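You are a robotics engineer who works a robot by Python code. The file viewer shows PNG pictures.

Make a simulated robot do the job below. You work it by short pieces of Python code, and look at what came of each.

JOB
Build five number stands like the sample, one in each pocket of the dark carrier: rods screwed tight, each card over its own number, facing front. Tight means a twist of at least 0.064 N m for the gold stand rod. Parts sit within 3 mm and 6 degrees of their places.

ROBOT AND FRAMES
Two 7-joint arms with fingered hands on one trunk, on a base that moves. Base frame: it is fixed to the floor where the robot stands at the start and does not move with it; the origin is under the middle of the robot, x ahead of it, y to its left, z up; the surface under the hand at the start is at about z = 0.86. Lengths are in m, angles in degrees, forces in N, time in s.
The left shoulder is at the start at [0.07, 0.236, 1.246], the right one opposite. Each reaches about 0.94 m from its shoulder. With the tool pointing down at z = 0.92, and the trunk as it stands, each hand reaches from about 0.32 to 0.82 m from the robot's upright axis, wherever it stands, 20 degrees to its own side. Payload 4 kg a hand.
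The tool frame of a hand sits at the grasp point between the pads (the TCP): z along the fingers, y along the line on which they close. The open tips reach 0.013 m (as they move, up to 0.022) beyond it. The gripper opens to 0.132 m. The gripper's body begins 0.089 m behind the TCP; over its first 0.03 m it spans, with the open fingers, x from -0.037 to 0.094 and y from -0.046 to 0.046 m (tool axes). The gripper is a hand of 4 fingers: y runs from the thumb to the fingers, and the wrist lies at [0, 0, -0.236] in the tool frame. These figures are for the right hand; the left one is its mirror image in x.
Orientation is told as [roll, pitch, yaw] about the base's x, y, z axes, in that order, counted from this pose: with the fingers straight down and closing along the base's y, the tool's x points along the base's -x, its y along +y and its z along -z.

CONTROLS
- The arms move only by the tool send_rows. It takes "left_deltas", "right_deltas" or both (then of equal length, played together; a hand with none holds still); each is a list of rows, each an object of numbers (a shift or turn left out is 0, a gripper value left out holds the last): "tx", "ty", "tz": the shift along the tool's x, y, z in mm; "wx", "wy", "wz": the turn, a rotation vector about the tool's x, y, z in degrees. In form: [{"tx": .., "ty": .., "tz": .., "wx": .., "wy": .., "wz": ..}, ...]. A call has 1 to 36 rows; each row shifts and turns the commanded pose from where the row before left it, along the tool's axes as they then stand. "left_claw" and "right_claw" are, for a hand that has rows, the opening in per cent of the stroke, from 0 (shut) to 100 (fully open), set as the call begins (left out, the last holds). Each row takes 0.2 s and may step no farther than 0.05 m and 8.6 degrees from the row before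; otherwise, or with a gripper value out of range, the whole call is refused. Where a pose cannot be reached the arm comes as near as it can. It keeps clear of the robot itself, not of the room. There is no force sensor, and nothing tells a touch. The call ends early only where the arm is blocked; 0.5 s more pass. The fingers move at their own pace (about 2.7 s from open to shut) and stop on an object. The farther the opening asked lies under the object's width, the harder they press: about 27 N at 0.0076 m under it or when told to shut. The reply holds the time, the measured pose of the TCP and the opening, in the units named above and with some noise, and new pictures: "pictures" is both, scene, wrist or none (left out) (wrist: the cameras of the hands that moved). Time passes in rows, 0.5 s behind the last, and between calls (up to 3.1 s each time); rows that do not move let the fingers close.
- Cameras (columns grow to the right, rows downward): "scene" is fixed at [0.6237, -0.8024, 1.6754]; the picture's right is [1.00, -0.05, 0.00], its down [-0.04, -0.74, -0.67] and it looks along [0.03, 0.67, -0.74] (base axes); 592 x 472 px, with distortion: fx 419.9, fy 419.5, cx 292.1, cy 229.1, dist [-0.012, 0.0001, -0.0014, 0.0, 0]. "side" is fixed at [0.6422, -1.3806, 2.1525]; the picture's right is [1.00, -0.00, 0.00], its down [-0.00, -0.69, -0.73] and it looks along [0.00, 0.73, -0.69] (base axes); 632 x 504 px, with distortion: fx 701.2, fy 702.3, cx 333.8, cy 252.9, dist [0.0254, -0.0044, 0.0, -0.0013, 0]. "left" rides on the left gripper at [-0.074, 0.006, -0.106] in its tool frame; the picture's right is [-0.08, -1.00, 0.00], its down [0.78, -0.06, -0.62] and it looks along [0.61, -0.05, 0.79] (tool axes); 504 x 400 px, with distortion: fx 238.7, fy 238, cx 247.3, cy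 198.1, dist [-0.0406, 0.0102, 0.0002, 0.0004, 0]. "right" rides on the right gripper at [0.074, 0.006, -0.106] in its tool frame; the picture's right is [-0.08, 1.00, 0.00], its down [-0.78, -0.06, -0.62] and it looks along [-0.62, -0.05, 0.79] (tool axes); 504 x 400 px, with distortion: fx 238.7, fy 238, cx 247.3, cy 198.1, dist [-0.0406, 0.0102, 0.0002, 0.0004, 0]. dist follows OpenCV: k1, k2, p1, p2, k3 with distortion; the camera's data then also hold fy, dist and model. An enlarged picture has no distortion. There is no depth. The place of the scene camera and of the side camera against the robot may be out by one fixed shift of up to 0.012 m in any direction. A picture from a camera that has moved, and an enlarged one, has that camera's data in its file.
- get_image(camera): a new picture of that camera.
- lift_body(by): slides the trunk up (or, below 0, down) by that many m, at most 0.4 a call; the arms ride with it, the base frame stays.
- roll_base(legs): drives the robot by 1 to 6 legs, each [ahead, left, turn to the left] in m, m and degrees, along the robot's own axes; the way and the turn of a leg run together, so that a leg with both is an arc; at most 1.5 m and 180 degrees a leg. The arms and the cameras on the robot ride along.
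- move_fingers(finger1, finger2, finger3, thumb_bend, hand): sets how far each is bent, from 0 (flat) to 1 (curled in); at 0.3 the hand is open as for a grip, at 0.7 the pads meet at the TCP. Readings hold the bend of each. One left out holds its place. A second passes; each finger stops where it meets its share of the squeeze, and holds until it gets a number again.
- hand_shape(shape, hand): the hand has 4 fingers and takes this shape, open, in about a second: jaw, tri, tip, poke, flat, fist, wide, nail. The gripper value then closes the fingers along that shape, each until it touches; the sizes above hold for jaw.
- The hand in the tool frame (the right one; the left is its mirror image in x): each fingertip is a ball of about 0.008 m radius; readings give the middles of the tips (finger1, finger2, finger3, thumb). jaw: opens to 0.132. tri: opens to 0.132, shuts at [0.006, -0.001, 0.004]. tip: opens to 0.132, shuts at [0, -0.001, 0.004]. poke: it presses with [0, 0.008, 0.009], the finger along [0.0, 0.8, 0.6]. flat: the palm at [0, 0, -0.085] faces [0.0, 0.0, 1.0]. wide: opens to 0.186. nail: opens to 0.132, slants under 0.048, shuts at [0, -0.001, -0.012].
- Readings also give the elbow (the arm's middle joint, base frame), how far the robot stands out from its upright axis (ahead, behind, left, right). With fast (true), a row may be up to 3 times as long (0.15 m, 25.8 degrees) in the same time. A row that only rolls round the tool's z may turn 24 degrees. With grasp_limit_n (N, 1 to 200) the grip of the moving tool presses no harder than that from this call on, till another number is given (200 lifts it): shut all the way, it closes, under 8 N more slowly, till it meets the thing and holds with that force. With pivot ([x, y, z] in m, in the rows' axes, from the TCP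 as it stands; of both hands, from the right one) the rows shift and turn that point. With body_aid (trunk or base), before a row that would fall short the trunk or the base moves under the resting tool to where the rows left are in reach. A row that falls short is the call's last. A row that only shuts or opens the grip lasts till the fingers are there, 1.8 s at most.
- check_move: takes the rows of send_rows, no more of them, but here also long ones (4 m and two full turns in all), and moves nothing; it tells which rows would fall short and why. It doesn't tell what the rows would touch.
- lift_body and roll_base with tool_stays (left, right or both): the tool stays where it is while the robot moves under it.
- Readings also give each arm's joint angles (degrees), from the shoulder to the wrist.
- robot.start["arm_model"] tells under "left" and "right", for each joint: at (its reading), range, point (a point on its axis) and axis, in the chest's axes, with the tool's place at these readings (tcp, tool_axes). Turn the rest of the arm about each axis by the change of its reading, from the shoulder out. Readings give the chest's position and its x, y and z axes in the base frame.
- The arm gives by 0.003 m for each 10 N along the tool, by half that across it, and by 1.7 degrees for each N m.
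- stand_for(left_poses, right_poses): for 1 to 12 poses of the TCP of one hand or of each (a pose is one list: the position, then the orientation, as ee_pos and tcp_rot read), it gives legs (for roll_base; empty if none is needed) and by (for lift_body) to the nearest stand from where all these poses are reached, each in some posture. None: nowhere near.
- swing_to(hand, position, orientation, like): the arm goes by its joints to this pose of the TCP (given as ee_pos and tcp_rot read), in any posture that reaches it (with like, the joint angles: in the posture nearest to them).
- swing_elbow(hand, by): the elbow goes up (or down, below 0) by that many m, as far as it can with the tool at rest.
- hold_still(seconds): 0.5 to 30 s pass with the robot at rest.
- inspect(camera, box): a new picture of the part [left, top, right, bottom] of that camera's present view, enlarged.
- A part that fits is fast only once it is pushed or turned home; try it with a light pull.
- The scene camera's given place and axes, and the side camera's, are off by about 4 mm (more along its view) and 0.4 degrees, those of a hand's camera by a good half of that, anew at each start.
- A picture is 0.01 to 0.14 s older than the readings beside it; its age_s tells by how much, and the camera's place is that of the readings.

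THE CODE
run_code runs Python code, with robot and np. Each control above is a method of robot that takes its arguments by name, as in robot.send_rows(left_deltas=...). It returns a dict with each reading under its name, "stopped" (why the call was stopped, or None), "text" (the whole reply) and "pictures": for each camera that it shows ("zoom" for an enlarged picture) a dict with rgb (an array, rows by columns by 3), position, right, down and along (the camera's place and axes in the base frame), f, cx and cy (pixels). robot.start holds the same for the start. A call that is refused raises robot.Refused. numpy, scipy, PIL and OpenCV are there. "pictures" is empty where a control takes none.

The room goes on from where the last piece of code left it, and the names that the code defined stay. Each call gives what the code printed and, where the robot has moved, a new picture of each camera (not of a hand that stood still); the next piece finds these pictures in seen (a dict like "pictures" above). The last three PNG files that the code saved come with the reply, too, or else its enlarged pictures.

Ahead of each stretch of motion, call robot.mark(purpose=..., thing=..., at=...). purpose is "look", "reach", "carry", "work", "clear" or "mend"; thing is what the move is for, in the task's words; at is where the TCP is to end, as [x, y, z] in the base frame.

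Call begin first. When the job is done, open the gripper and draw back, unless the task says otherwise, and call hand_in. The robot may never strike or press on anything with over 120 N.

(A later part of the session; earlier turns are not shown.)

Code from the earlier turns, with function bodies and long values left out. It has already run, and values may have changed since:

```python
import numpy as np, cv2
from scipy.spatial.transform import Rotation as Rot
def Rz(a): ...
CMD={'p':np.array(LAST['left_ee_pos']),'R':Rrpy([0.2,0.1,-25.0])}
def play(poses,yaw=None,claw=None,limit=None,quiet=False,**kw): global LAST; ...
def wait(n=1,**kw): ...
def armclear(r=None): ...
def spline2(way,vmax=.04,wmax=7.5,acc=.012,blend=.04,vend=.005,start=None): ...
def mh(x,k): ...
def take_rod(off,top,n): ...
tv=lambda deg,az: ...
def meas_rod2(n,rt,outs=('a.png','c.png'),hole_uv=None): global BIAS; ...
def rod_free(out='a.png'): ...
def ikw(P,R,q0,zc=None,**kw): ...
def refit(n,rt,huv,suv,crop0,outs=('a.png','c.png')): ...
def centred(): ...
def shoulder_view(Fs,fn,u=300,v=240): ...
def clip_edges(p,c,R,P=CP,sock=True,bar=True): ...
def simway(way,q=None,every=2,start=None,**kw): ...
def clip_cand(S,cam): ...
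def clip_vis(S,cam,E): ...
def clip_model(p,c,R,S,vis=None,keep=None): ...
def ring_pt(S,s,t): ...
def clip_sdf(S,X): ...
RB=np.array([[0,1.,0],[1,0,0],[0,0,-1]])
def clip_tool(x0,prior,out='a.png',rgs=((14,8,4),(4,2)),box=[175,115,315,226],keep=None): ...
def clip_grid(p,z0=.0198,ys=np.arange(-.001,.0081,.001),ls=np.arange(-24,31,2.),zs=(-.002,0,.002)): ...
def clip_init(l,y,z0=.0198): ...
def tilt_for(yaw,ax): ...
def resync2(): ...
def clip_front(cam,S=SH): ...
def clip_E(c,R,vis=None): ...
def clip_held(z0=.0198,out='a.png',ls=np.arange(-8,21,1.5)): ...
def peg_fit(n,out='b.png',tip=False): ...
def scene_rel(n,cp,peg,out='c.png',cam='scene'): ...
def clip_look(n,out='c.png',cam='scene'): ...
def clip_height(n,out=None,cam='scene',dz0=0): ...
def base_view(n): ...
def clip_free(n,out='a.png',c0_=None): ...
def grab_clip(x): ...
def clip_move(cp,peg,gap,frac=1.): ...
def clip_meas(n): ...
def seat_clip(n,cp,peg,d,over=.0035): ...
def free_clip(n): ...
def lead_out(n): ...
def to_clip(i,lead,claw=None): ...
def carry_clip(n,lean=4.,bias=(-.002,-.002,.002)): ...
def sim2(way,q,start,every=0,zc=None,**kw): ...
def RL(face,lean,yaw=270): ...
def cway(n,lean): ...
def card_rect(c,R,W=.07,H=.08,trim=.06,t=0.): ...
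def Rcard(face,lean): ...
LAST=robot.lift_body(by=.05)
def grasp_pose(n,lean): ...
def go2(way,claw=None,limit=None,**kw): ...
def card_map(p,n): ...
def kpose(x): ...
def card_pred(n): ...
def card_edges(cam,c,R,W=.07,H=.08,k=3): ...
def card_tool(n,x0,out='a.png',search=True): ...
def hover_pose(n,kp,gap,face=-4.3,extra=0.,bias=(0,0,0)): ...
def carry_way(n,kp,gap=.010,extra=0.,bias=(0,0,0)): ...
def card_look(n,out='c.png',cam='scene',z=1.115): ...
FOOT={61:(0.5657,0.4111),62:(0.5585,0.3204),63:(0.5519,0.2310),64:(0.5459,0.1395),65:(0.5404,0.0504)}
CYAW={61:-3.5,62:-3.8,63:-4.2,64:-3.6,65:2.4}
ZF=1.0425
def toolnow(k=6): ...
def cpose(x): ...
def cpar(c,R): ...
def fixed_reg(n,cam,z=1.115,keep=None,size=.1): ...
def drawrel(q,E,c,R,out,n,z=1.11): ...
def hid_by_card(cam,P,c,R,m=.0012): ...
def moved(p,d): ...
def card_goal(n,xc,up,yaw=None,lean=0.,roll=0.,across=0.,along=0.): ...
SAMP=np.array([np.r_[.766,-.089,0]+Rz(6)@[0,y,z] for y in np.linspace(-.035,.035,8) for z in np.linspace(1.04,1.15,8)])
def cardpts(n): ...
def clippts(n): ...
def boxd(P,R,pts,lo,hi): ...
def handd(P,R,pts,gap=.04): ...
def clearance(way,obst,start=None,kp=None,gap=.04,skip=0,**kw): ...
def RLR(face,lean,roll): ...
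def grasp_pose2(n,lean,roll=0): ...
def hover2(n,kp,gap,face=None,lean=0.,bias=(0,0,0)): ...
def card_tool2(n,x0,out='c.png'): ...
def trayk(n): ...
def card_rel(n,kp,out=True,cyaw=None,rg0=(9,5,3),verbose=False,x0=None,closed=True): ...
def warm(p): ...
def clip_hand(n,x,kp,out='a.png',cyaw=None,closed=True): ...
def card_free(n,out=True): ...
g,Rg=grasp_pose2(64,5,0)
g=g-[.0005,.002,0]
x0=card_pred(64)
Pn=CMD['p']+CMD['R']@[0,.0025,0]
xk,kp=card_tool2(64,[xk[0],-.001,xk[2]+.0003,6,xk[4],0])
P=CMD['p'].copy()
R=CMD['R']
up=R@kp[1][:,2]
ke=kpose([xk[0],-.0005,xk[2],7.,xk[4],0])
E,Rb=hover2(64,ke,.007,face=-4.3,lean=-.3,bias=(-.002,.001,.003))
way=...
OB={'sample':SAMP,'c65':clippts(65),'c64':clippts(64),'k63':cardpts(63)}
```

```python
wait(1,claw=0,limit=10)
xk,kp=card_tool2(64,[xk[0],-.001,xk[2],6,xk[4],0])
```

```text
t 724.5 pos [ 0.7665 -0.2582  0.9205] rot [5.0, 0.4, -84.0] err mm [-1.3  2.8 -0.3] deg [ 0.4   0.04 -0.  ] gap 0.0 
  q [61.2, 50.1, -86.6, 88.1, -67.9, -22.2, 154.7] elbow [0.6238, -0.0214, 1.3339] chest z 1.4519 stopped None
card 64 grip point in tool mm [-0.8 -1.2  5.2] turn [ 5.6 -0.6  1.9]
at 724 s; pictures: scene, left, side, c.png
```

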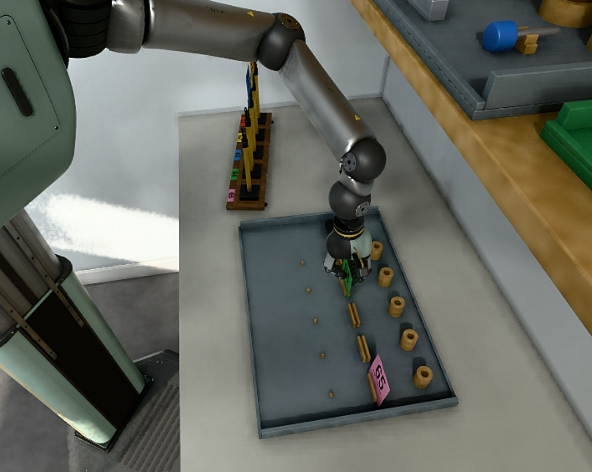

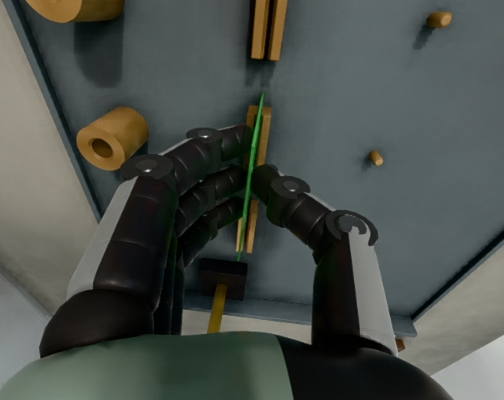

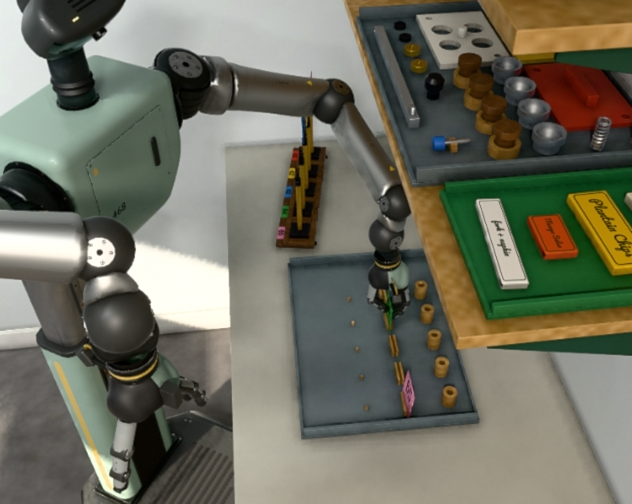

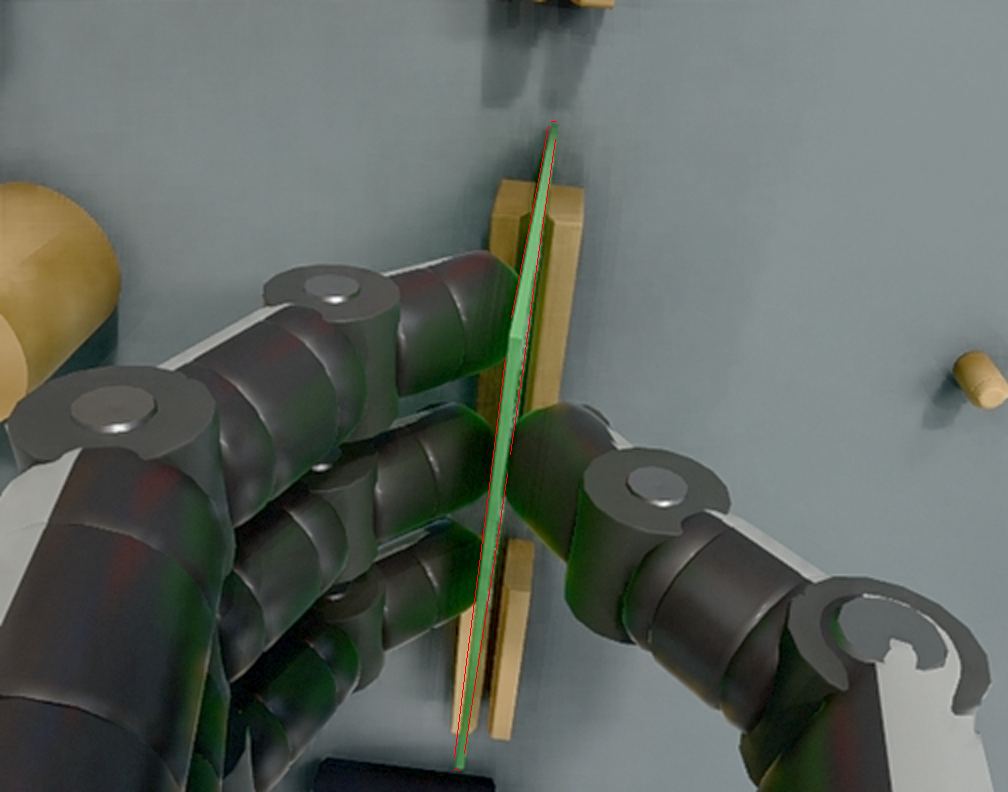

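```python
up=R@kp[1][:,2]
ke=kpose([xk[0],-.0005,.0058,7.,xk[4],3.])
E,Rb=hover2(64,ke,.007,face=-4.3,lean=-.3,bias=(-.002,.001,.003))
way=[(P+up*.045,R),(P+[-.065,.03,.066],RLR(-8,3,-1)),([.635,-.14,1.045],RLR(-22,1,-2)),([.590,-.035,1.14],RLR(-12,2,0)),([.546,.04,1.168],RLR(-5,5,0)),(E+[-.002,-.03,.004],Rb),(E,Rb)]
print(sim2(way,LAST['left_joint angles'],None))
robot.mark(purpose='carry',thing='card 64',at=[float(v) for v in E-[0,0,.035]])
go2(way,vend=.004); armclear()
xk,kp=card_tool2(64,xk,out=None)
xc,rel=card_rel(64,kp); xc2,rel2=clip_hand(64,xc,kp)
```

```text
(array([ 76.4973, 137.062 , -84.4663, 128.1052, -74.2044,   2.9459, 106.1771]), (np.float64(0.107), array([ 0.59, -0.04,  1.13])), np.float64(0.0), 18)
t 729.0 pos [0.5448 0.1417 1.1566] rot [7.1, 0.8, -91.3] err mm [-2.6  2.4  1.3] deg [ 0.39  0.2  -0.03] gap 0.0 
  q [63.4, 139.0, -82.6, 129.0, -62.6, 5.8, 107.3] elbow [0.2379, 0.167, 1.5611] chest z 1.4492 stopped None
  elbow [0.236 0.17  1.56 ] j5 [0.5   0.133 1.468] axis to shelf 0.157
card 64 grip point in tool mm [ 0.5 -1.2  6.2] turn [ 7.4 -0.1  1.8]
card 64 bottom middle vs ring top (across, along, up) mm [-3.9 -1.   7.8] yaw,lean,roll [-3.3  0.1  1. ] by hand [-3.1  0.3  0.8] | hand cam x miss -1.1 | vs hand-cam world [-1.6 -2.7  2.6]
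  fit: n [(41, 42)] median px [np.float64(0.5)]
  by colour: rel [-3.9 -0.4  7.4] x miss -0.0 slide 0.6
at 729 s; pictures: scene, left, side, b.png, a.png, c.png
```

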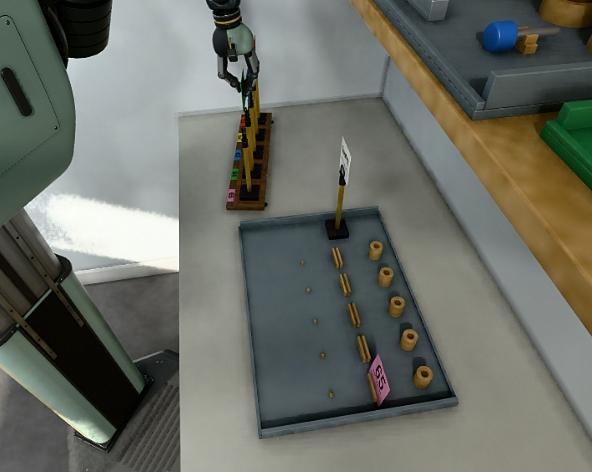

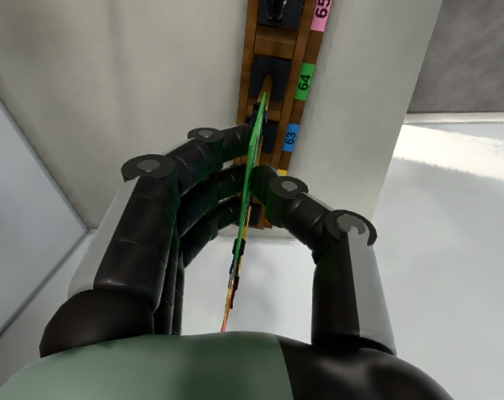

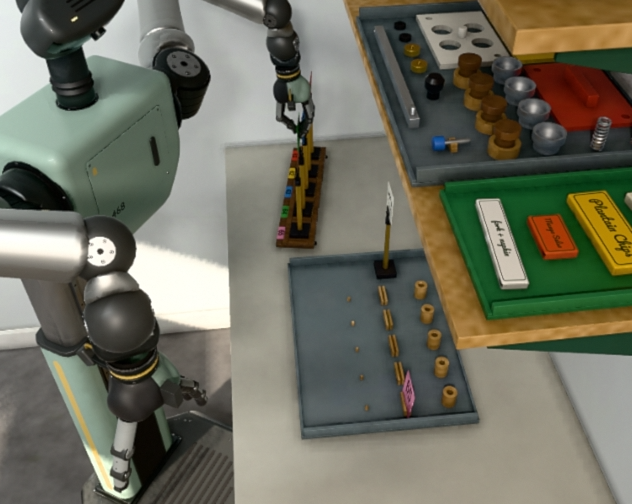

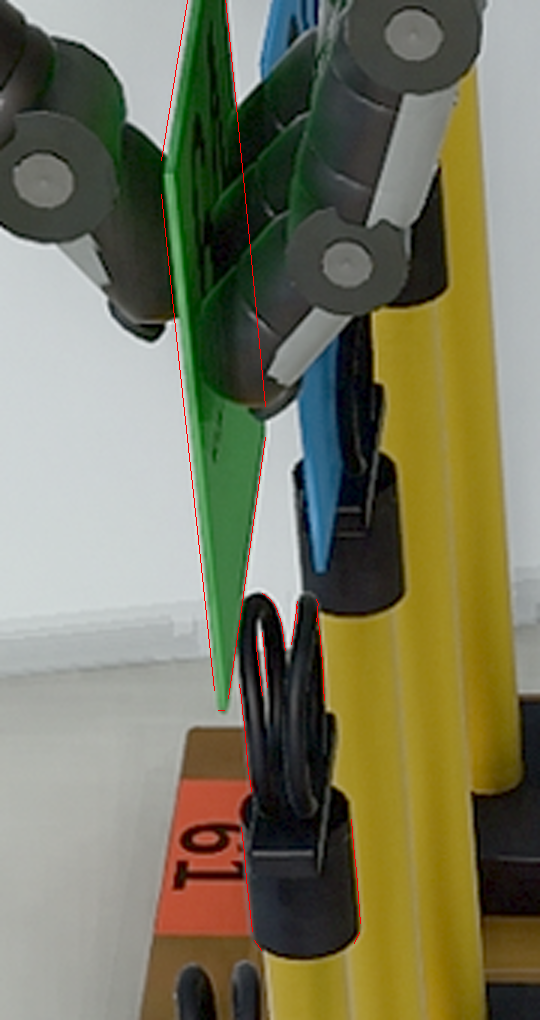

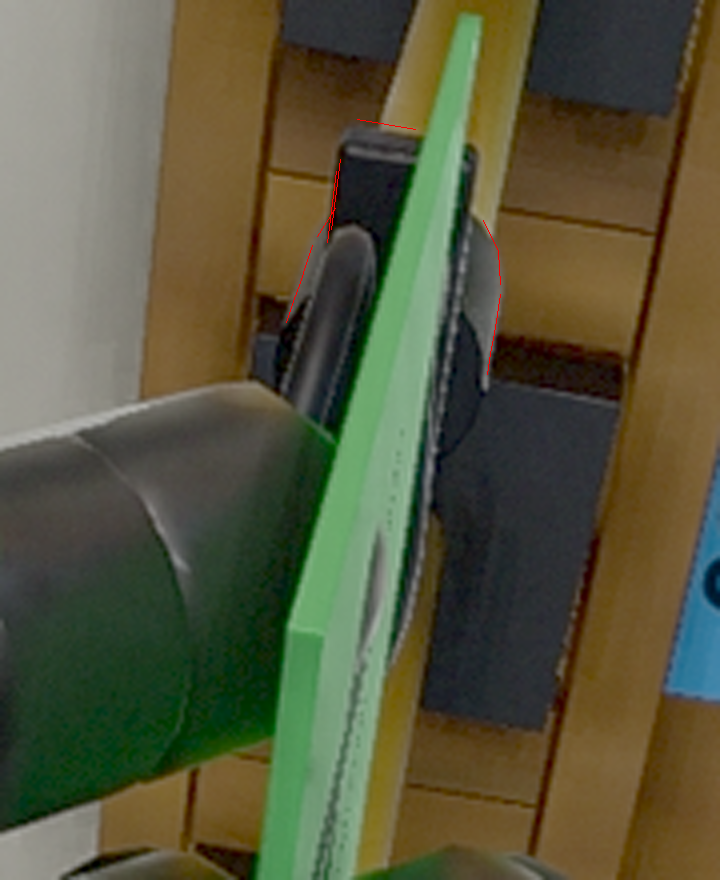

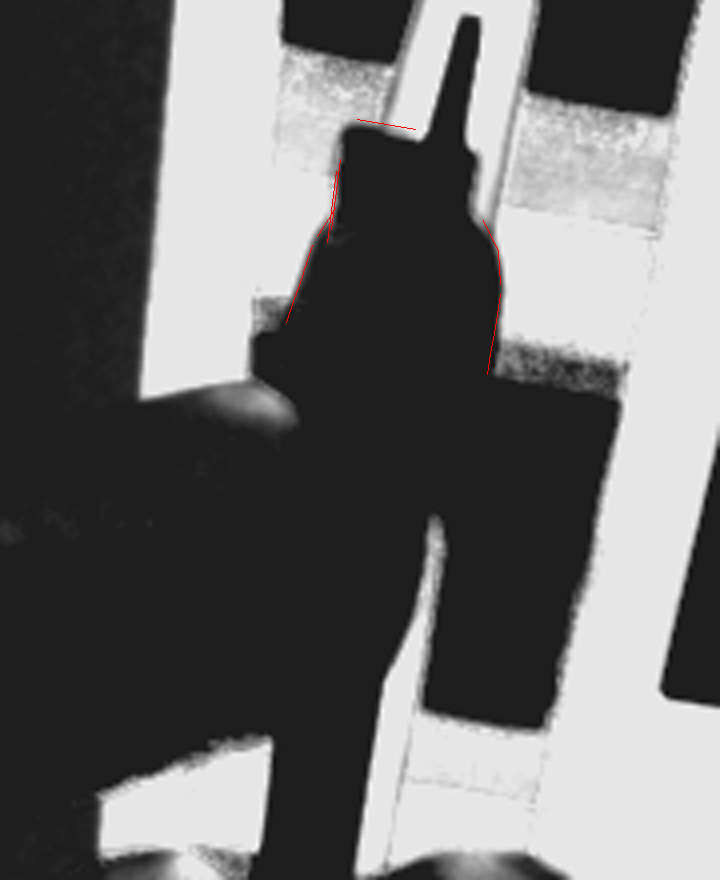

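```python
xm=(xc+xc2)/2
G=card_goal(64,xm,.003,yaw=-4.2,lean=0,roll=.2); print(G[0]-CMD['p'])
go2([G],vend=.003,acc=.005)
xk,kp=card_tool2(64,xk,out=None)
xc,rel=card_rel(64,kp); xc2,rel2=clip_hand(64,xc,kp)
```

```text
[ 0.0039  0.0012 -0.0046]
t 729.9 pos [0.548  0.1422 1.152 ] rot [7.4, -0.1, -91.9] err mm [-3.3  1.7  1.2] deg [ 0.26 -0.07  0.31] gap 0.0 
  q [63.7, 138.2, -83.6, 127.7, -61.8, 6.3, 106.1] elbow [0.2408, 0.1705, 1.5576] chest z 1.4492 stopped None
card 64 grip point in tool mm [ 0.1 -1.1  6. ] turn [ 7.3 -0.1  1.8]
card 64 bottom middle vs ring top (across, along, up) mm [ 0.8 -0.5  2.9] yaw,lean,roll [-3.8 -0.3  0.3] by hand [-3.7  0.1 -0.1] | hand cam x miss -0.6 | vs hand-cam world [-1.9 -2.1  2.2]
  fit: n [(49, 75)] median px [np.float64(0.48)]
  by colour: rel [ 0.8 -0.4  2.8] x miss 0.4 slide 0.2
at 730 s; pictures: scene, left, side, b.png, a.png, c.png
```

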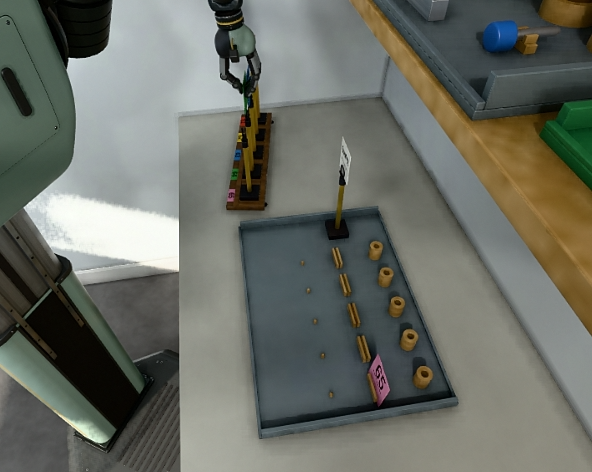

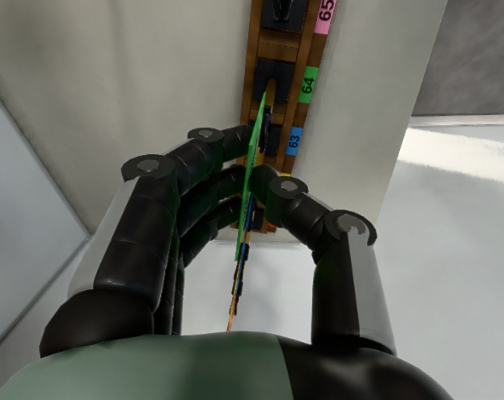

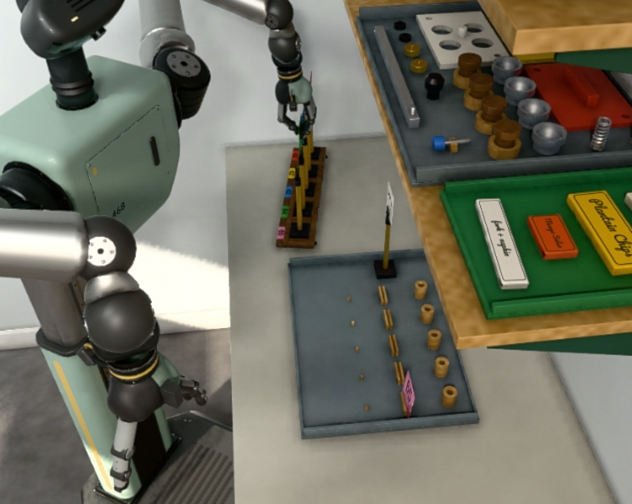

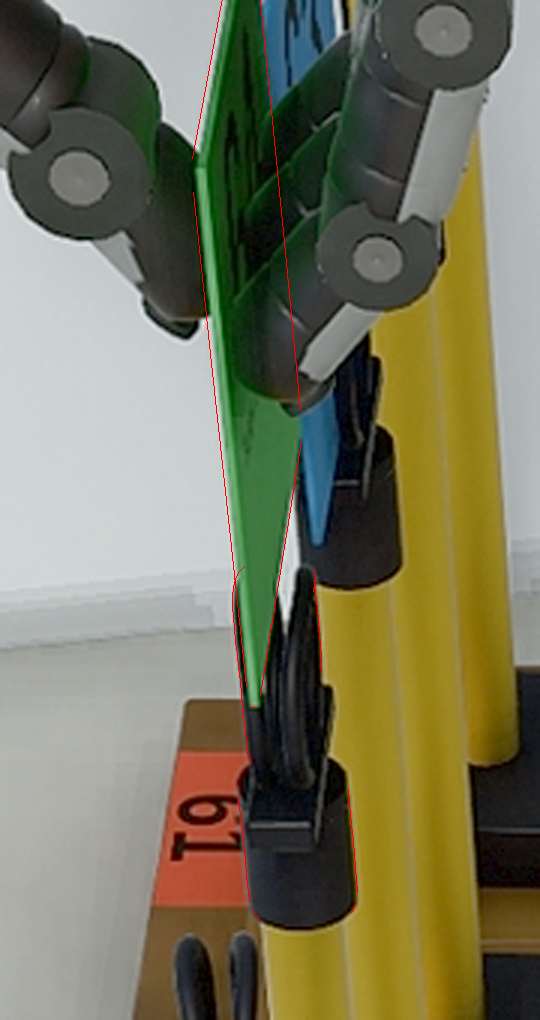

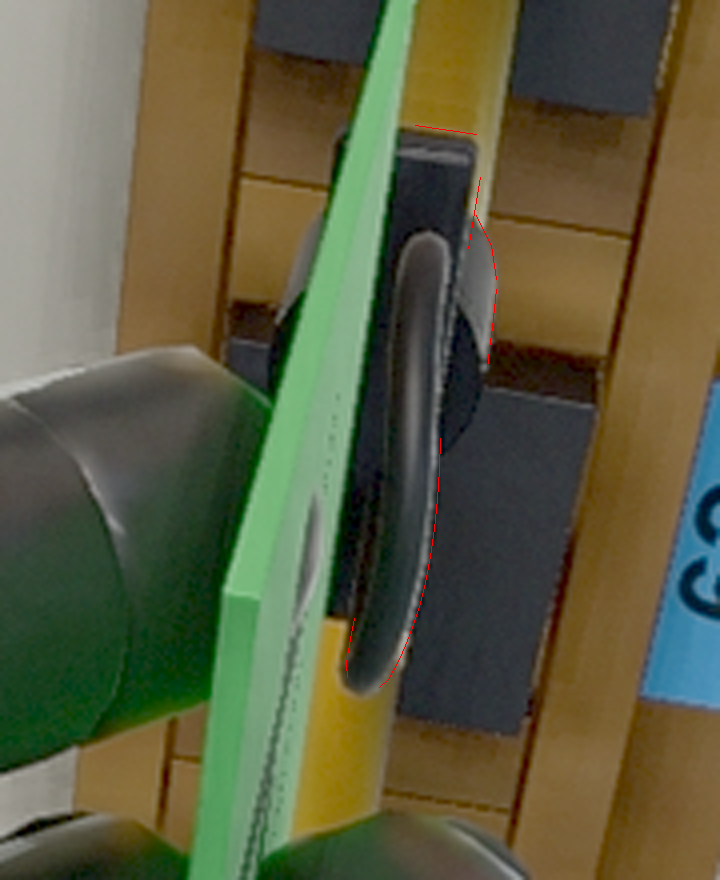

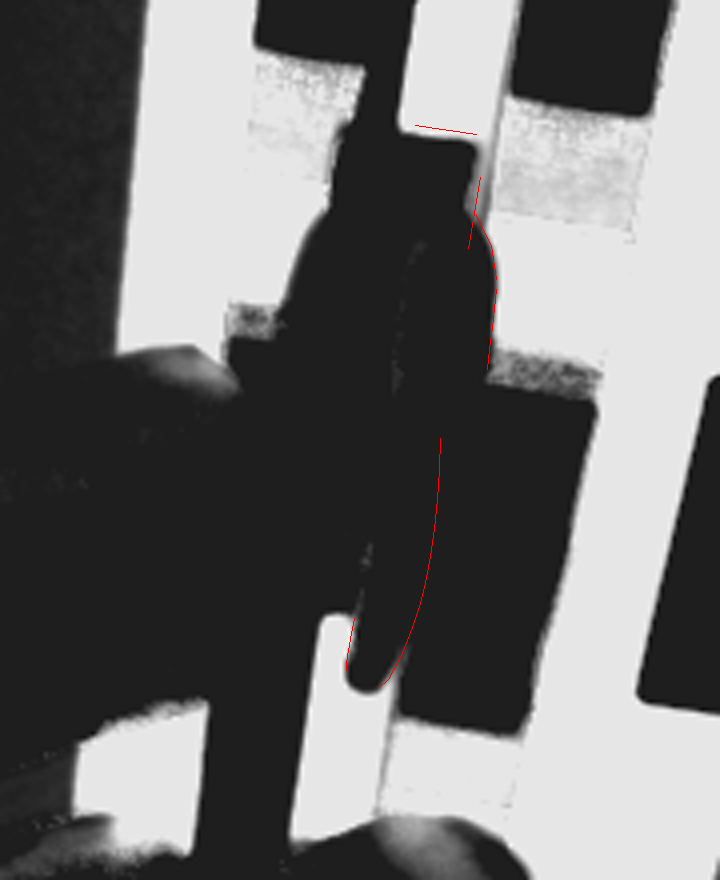

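```python
P=CMD['p'].copy(); R=CMD['R']; d=Rz(CYAW[64])@[-.0010,.0008,0]
G=(P+d+[0,0,-(.0278+.0028+.002)],R)
robot.mark(purpose='work',thing='card 64 into its clip',at=[float(v) for v in G[0]])
go2([(P+d+[0,0,-.003],R),G],vmax=.007,vend=.002,acc=.002,blend=.003)
xk,kp=card_tool2(64,xk,out=None)
xc,rel=card_rel(64,kp); xc2,rel2=clip_hand(64,xc,kp)
```

```text
t 731.7 pos [0.5485 0.1435 1.1209] rot [7.4, 0.0, -91.9] err mm [-1.9  2.2  2.7] deg [ 0.36 -0.07  0.31] gap 0.0 
  q [65.5, 136.0, -89.9, 126.3, -58.7, 2.2, 104.7] elbow [0.2506, 0.1752, 1.5457] chest z 1.4504 stopped None
card 64 grip point in tool mm [ 0.2 -0.9  5.4] turn [ 7.7 -0.1  1.9]
card 64 bottom middle vs ring top (across, along, up) mm [ -0.3  -0.6 -27.1] yaw,lean,roll [-3.6  0.3  0.1] by hand [-3.7  0.2 -0.1] | hand cam x miss -0.1 | vs hand-cam world [-2.7 -2.5  2.7]
  fit: n [(29, 42)] median px [np.float64(0.76)]
  by colour: rel [ -0.5   0.8 -28. ] x miss 0.5 slide 1.3
at 732 s; pictures: scene, left, side, b.png, a.png, c.png
```

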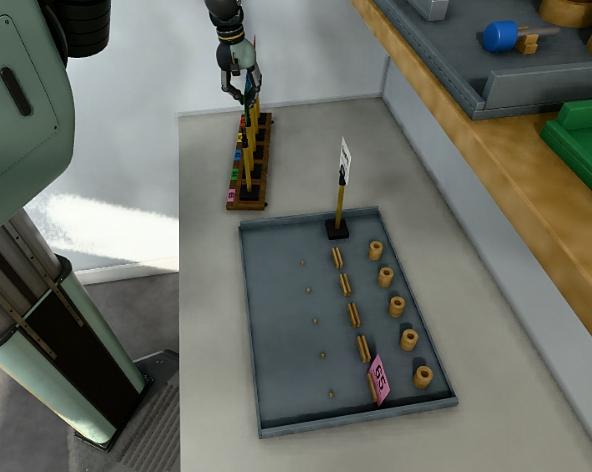

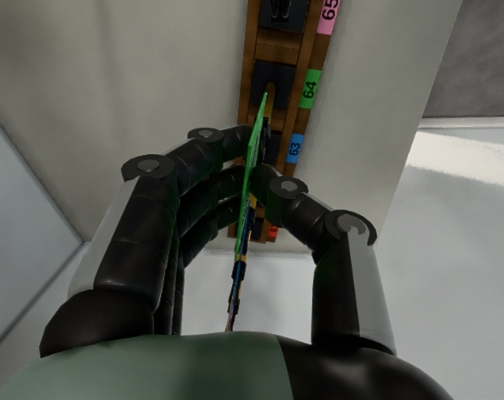

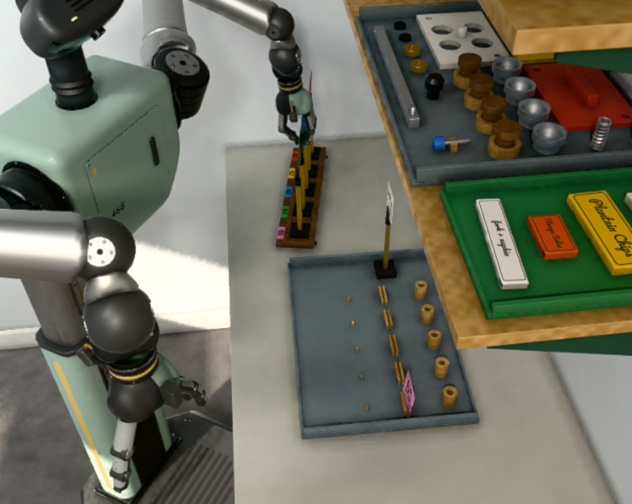

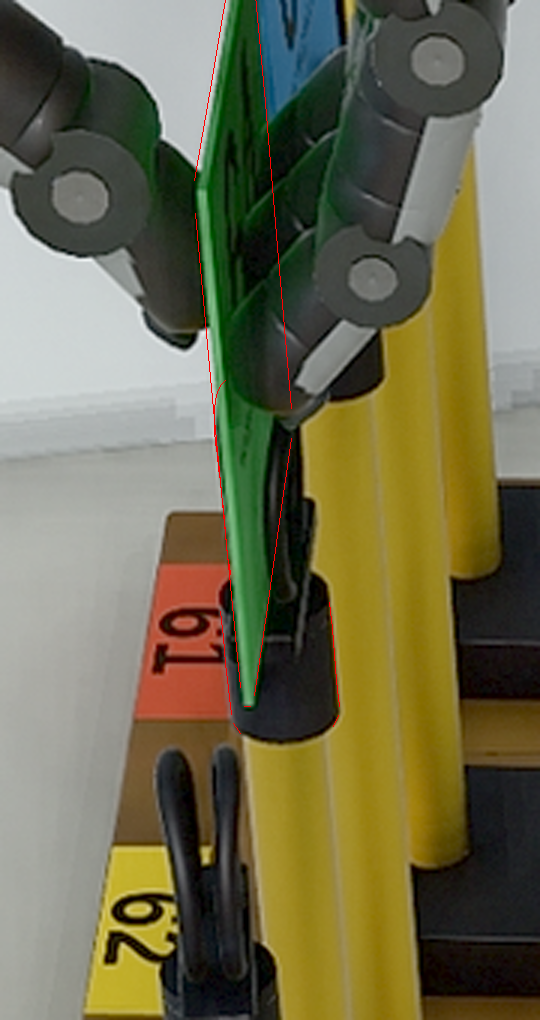

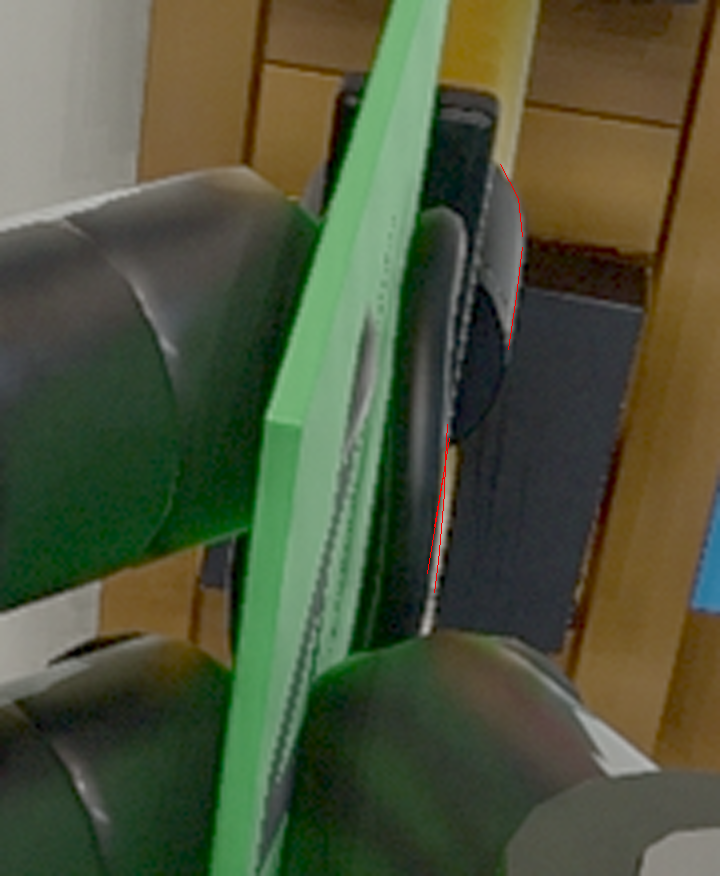

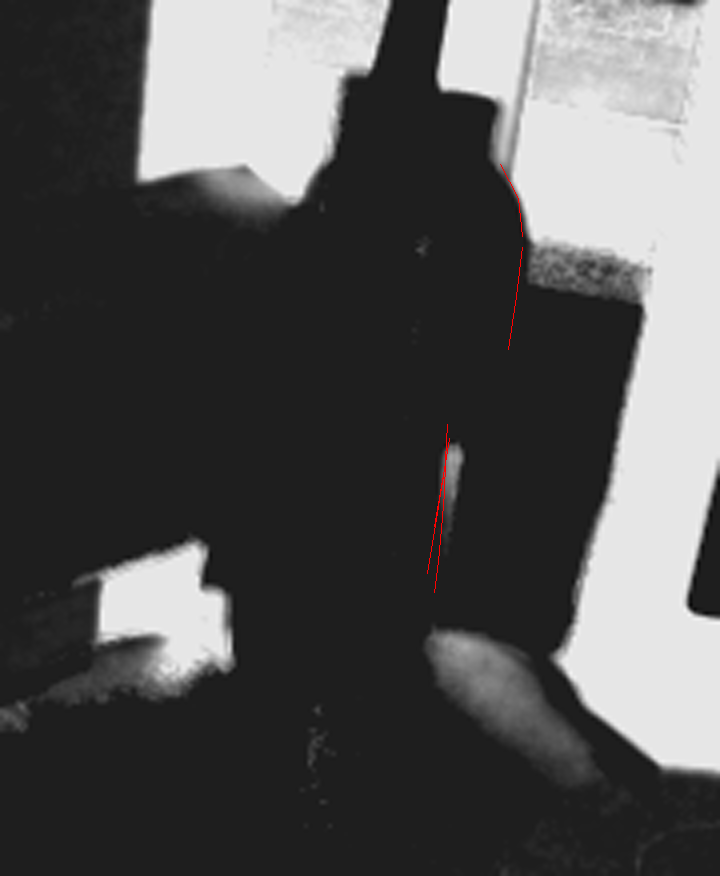

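```python
robot.mark(purpose='clear',thing='card 64',at=[float(v) for v in CMD['p']])
wait(1,claw=32)
xc,rel=card_free(64)
P=CMD['p'].copy(); R=CMD['R']
g,Rg=grasp_pose2(65,5,-2); g=g+[.001,-.002,0]
way=[(P+[-.005,-.08,.028],R),([.582,-.035,1.13],RL(-14,2)),([.64,-.15,1.045],RLR(-22,1,-2)),([.725,-.37,1.003],RLR(-14,2,-3)),(g+[-.008,.01,.076],RLR(2,5,-2)),(g+[.002,0,.04],Rg),(g,Rg)]
print(sim2(way,LAST['left_joint angles'],None,every=4))
clearance(way,{'sample':SAMP,'c65':clippts(65)})
for p_,R_ in spline2(way)[:8]: print(p_.round(3))
```

```text
t 733.5 pos [0.5485 0.1439 1.1189] rot [7.3, 0.0, -91.9] err mm [-1.9  2.6  0.7] deg [0.36 0.03 0.31] gap 0.0426 
  q [65.6, 135.9, -90.1, 126.3, -58.6, 2.1, 104.7] elbow [0.2506, 0.1752, 1.5457] chest z 1.4509 stopped None
card 64 grip point in tool mm [-1.7 -0.6  2.3] turn [7.6 0.  2.6]
card 64 bottom middle vs ring top (across, along, up) mm [ -0.2  -0.7 -27.1] yaw,lean,roll [-4.1  0.1  0.3] by hand [-4.4  0.3  0.1] | hand cam x miss -0.6 | vs hand-cam world [-2.8 -1.5  1.6]
  fit: n [(49, 63)] median px [np.float64(0.67)]
  by colour: rel [ -0.2  -0.6 -27.2] x miss -0.3 slide 0.1
   [0.55  0.13  1.122] elbow [0.25 0.18 1.54] 0.16 [ 65. 135. -89. 128. -59.   2. 107.] 0.0
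   [0.569 0.    1.136] elbow [0.35 0.19 1.53] 0.132 [ 61. 119. -74. 142. -71.  -1. 130.] 0.0
   [ 0.627 -0.124  1.064] elbow [0.52 0.14 1.43] 0.132 [ 56.  86. -71. 131. -78. -11. 138.] 0.0
   [ 0.684 -0.263  1.023] elbow [0.61 0.02 1.36] 0.151 [ 62.  59. -76. 113. -83. -17. 148.] 0.0001
   [ 0.742 -0.406  1.001] elbow [ 0.66 -0.12  1.34] 0.166 [ 67.  34. -79.  85. -82. -20. 154.] 0.0
   [ 0.793 -0.501  0.943] elbow [ 0.63 -0.25  1.32] 0.191 [ 68.  11. -84.  48. -72. -20. 153.] 0.0
   [ 0.792 -0.501  0.921] elbow [ 0.63 -0.26  1.32] 0.202 [ 66.  10. -85.  44. -69. -20. 151.] 0.0001
(array([ 66.4801,   9.9535, -84.8809,  44.3161, -69.3247, -19.8893, 150.5331]), (np.float64(0.116), array([ 0.6 , -0.07,  1.11])), np.float64(0.0001), 23)
   sample (63, array([ 0.64, -0.16,  1.05]))
   c65 (20, array([0.55, 0.11, 1.13]))
[0.55  0.13  1.122]
[0.548 0.108 1.13 ]
[0.548 0.074 1.14 ]
[0.555 0.036 1.141]
[0.569 0.    1.136]
[ 0.583 -0.035  1.125]
[ 0.598 -0.066  1.107]
[ 0.612 -0.095  1.086]
at 734 s; pictures: scene, left, side, b.png, a.png, c.png
```

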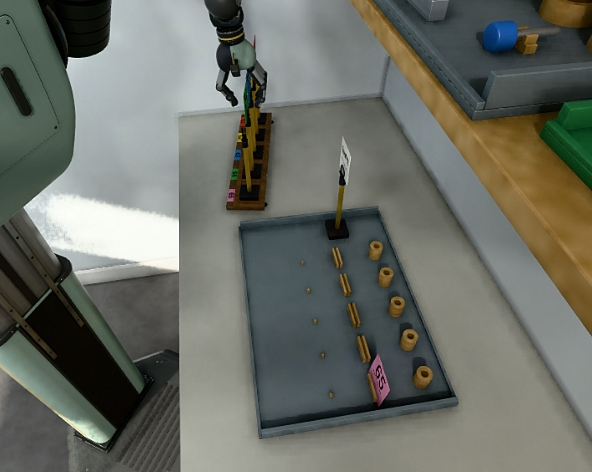

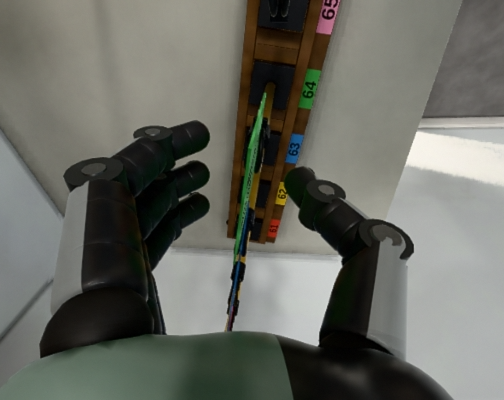

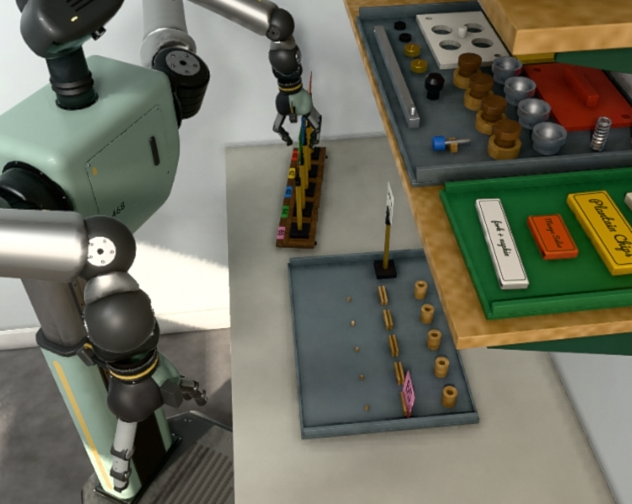

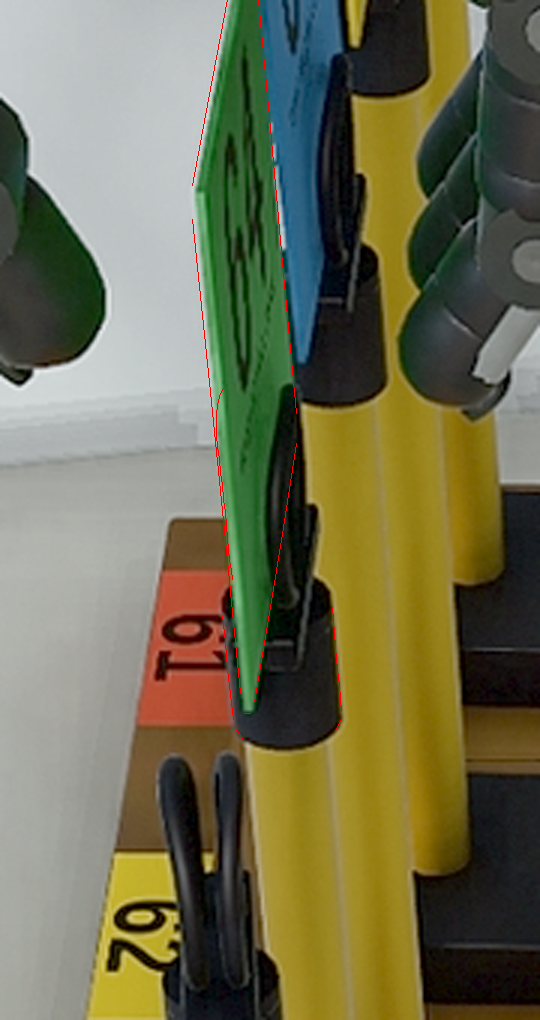

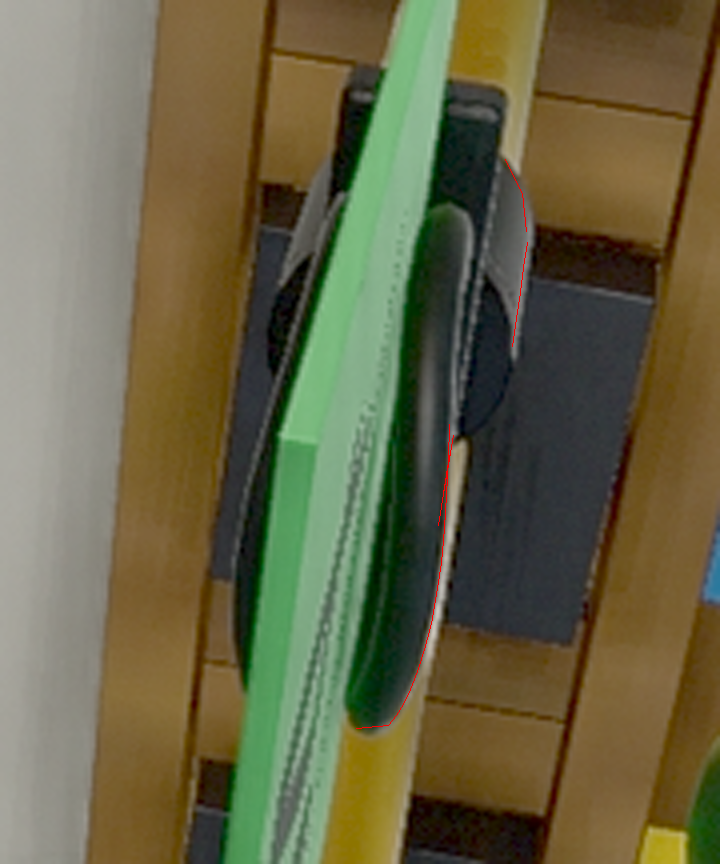

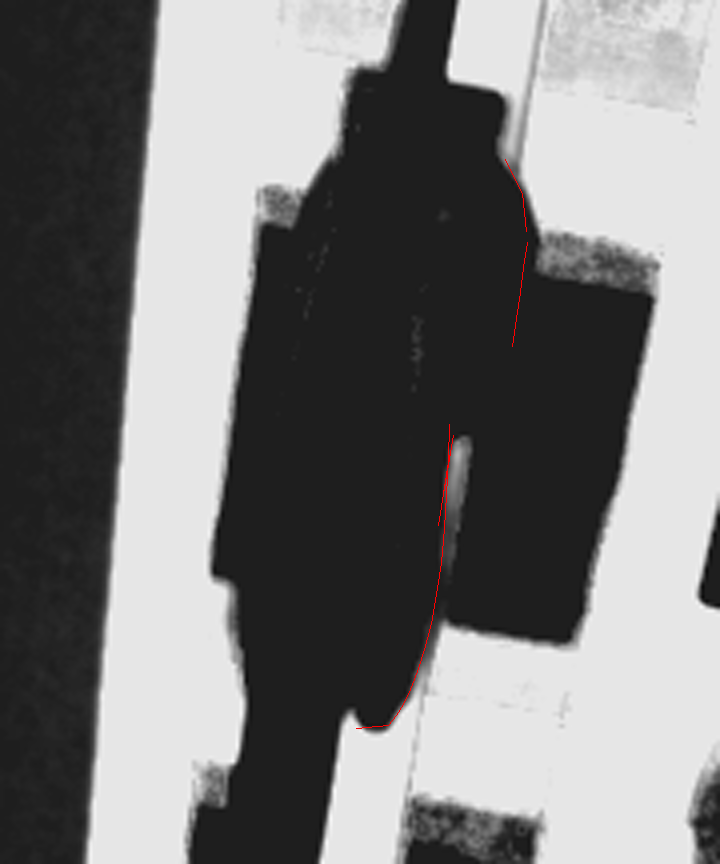

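```python
way[3]=([.725,-.37,1.0],RLR(-14,3,-4))
robot.mark(purpose='reach',thing='card 65',at=[float(v) for v in g])
go2(way); armclear()
x0=card_pred(65); print('pred',(x0[:3]*1000).round(1),x0[3:].round(1))
xk,kp=card_tool2(65,x0)
```

```text
t 738.6 pos [ 0.7921 -0.4994  0.9214] rot [5.1, -1.6, -84.3] err mm [0.3 1.3 0.3] deg [ 0.4  -0.06 -0.12] gap 0.043 
  q [70.2, 11.2, -94.6, 48.9, -67.1, -13.2, 157.2] elbow [0.6355, -0.2578, 1.3329] chest z 1.4518 stopped None
  elbow [ 0.637 -0.257  1.332] j5 [ 0.776 -0.483  1.236] axis to shelf 0.184
pred [0.6 2.7 5.4] [10.5  1.6 -0.2]
card 65 grip point in tool mm [2.4 3.1 5.6] turn [10.7  1.6  0.1]
at 739 s; pictures: scene, left, side, c.png
```

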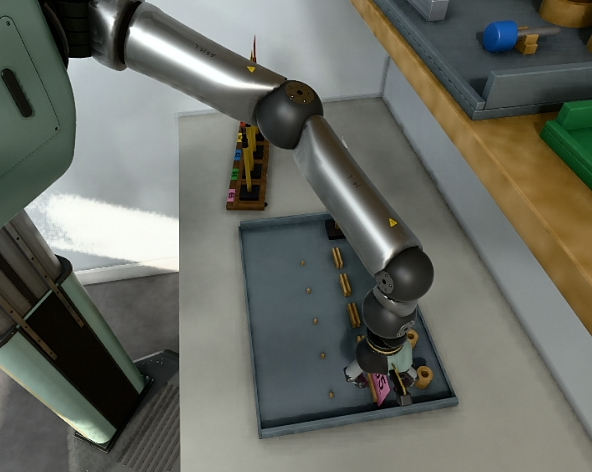

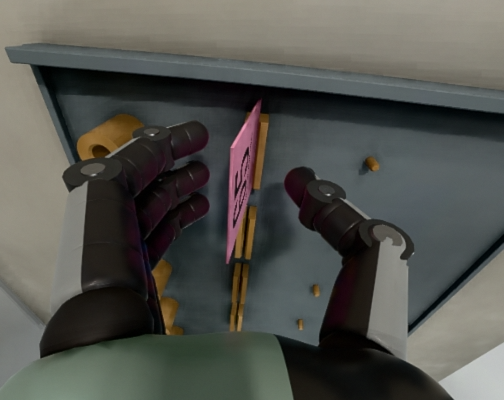

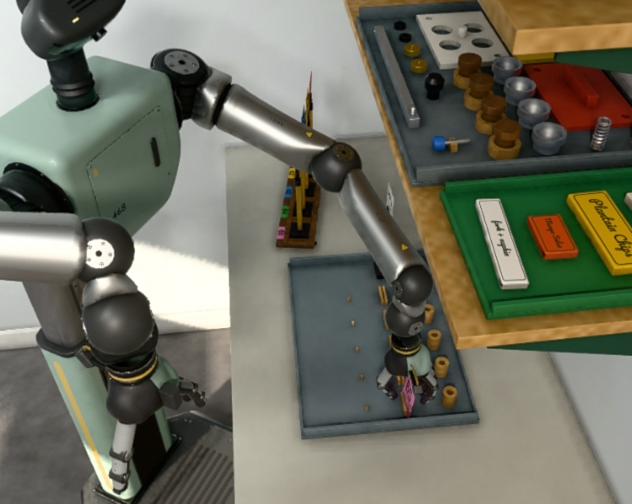

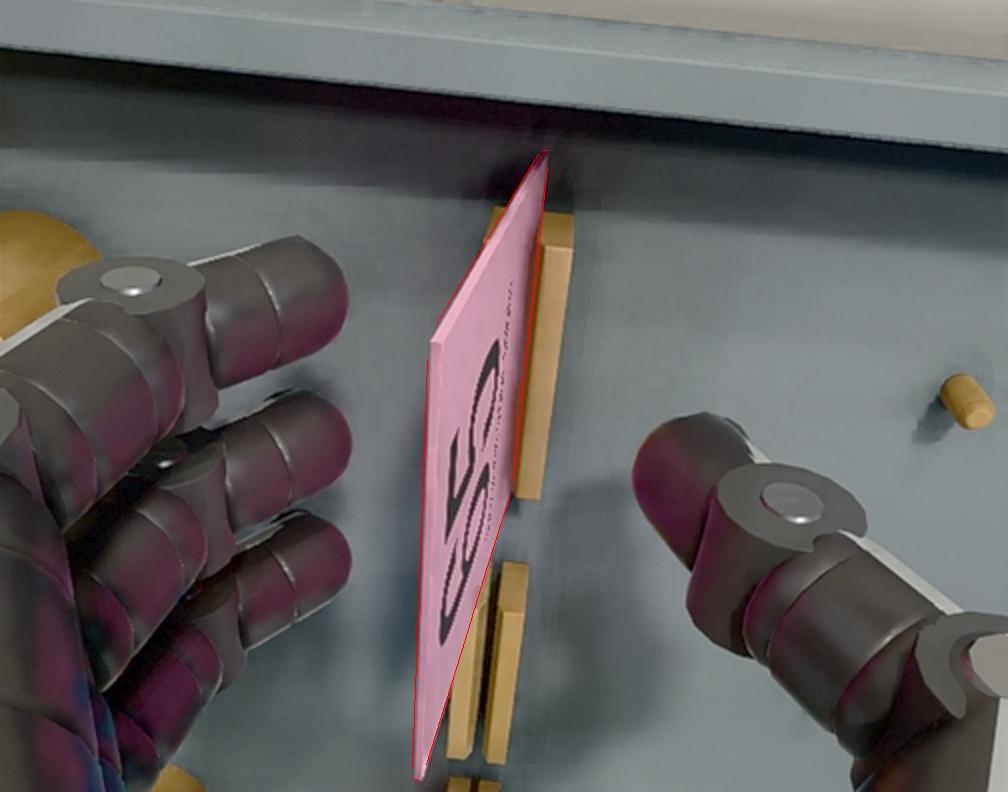

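```python
wait(1,claw=0,limit=10)
xk,kp=card_tool2(65,[xk[0],-.001,xk[2]+.0003,6,xk[4],0])
P=CMD['p'].copy(); R=CMD['R']; up=R@kp[1][:,2]
ke=kpose([xk[0],-.0008,.0058,7.,xk[4],1.])
E,Rb=hover2(65,ke,.008,face=1.,lean=-.3,bias=(-.003,.001,.003)); print(E)
way=[(P+up*.045,R),(P+[-.06,.07,.066],RLR(-8,3,-3)),([.68,-.27,1.012],RLR(-18,3,-4)),([.632,-.14,1.048],RLR(-22,1,-2)),([.585,-.04,1.14],RLR(-12,2,-1)),(E+[.006,-.025,.006],Rb),(E,Rb)]
print(sim2(way,LAST['left_joint angles'],None,every=3))
OB={'sample':SAMP,'c65':clippts(65),'k64':cardpts(64)}
clearance(way,OB,kp=kp,gap=.002)
```

```text
t 741.5 pos [ 0.7917 -0.498   0.9194] rot [5.1, -1.7, -84.3] err mm [-0.1  2.7 -1.7] deg [ 0.3  -0.07 -0.12] gap 0.0 
  q [70.2, 11.4, -94.5, 49.2, -67.0, -13.3, 157.2] elbow [0.6353, -0.2573, 1.3305] chest z 1.4518 stopped None
card 65 grip point in tool mm [ 2.3 -1.   5.3] turn [5.2 1.5 1.9]
[0.5433 0.0473 1.1564]
   [ 0.792 -0.501  0.932] elbow [ 0.64 -0.26  1.34] 0.18 [ 71.  11. -94.  48. -68. -13. 157.] 0.0
   [ 0.748 -0.449  0.981] elbow [ 0.66 -0.17  1.36] 0.15 [ 73.  26. -91.  78. -74. -15. 160.] 0.0
   [ 0.704 -0.346  1.   ] elbow [ 0.65 -0.05  1.37] 0.137 [ 72.  46. -90. 102. -75. -16. 155.] 0.0
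   [ 0.669 -0.24   1.02 ] elbow [0.6  0.05 1.39] 0.124 [ 71.  65. -90. 118. -74. -15. 147.] 0.0
   [ 0.63  -0.138  1.054] elbow [0.53 0.13 1.43] 0.133 [ 73.  83. -90. 130. -76. -12. 139.] 0.0
   [ 0.593 -0.057  1.124] elbow [0.43 0.18 1.46] 0.11 [ 78. 104. -84. 140. -83.  -3. 138.] 0.0
   [0.549 0.028 1.16 ] elbow [0.28 0.19 1.48] 0.155 [ 83. 129. -82. 143. -82.   1. 133.] 0.011
   [0.543 0.047 1.156] elbow [0.26 0.19 1.48] 0.164 [ 83. 132. -83. 142. -81.   1. 128.] 0.0001
(array([ 83.2572, 131.9207, -83.3985, 142.315 , -80.8904,   0.7009, 128.0371]), (np.float64(0.11), array([ 0.59, -0.06,  1.12])), np.float64(0.0116), 21)
   sample (67, array([ 0.64, -0.17,  1.04]), 'card', 109, array([ 0.66, -0.21,  1.03]))
   c65 (41, array([0.56, 0.  , 1.16]), 'card', 6, array([0.54, 0.05, 1.16]))
   k64 (23, array([0.54, 0.05, 1.16]), 'card', 20, array([0.54, 0.05, 1.16]))
at 742 s; pictures: scene, left, side, c.png
```

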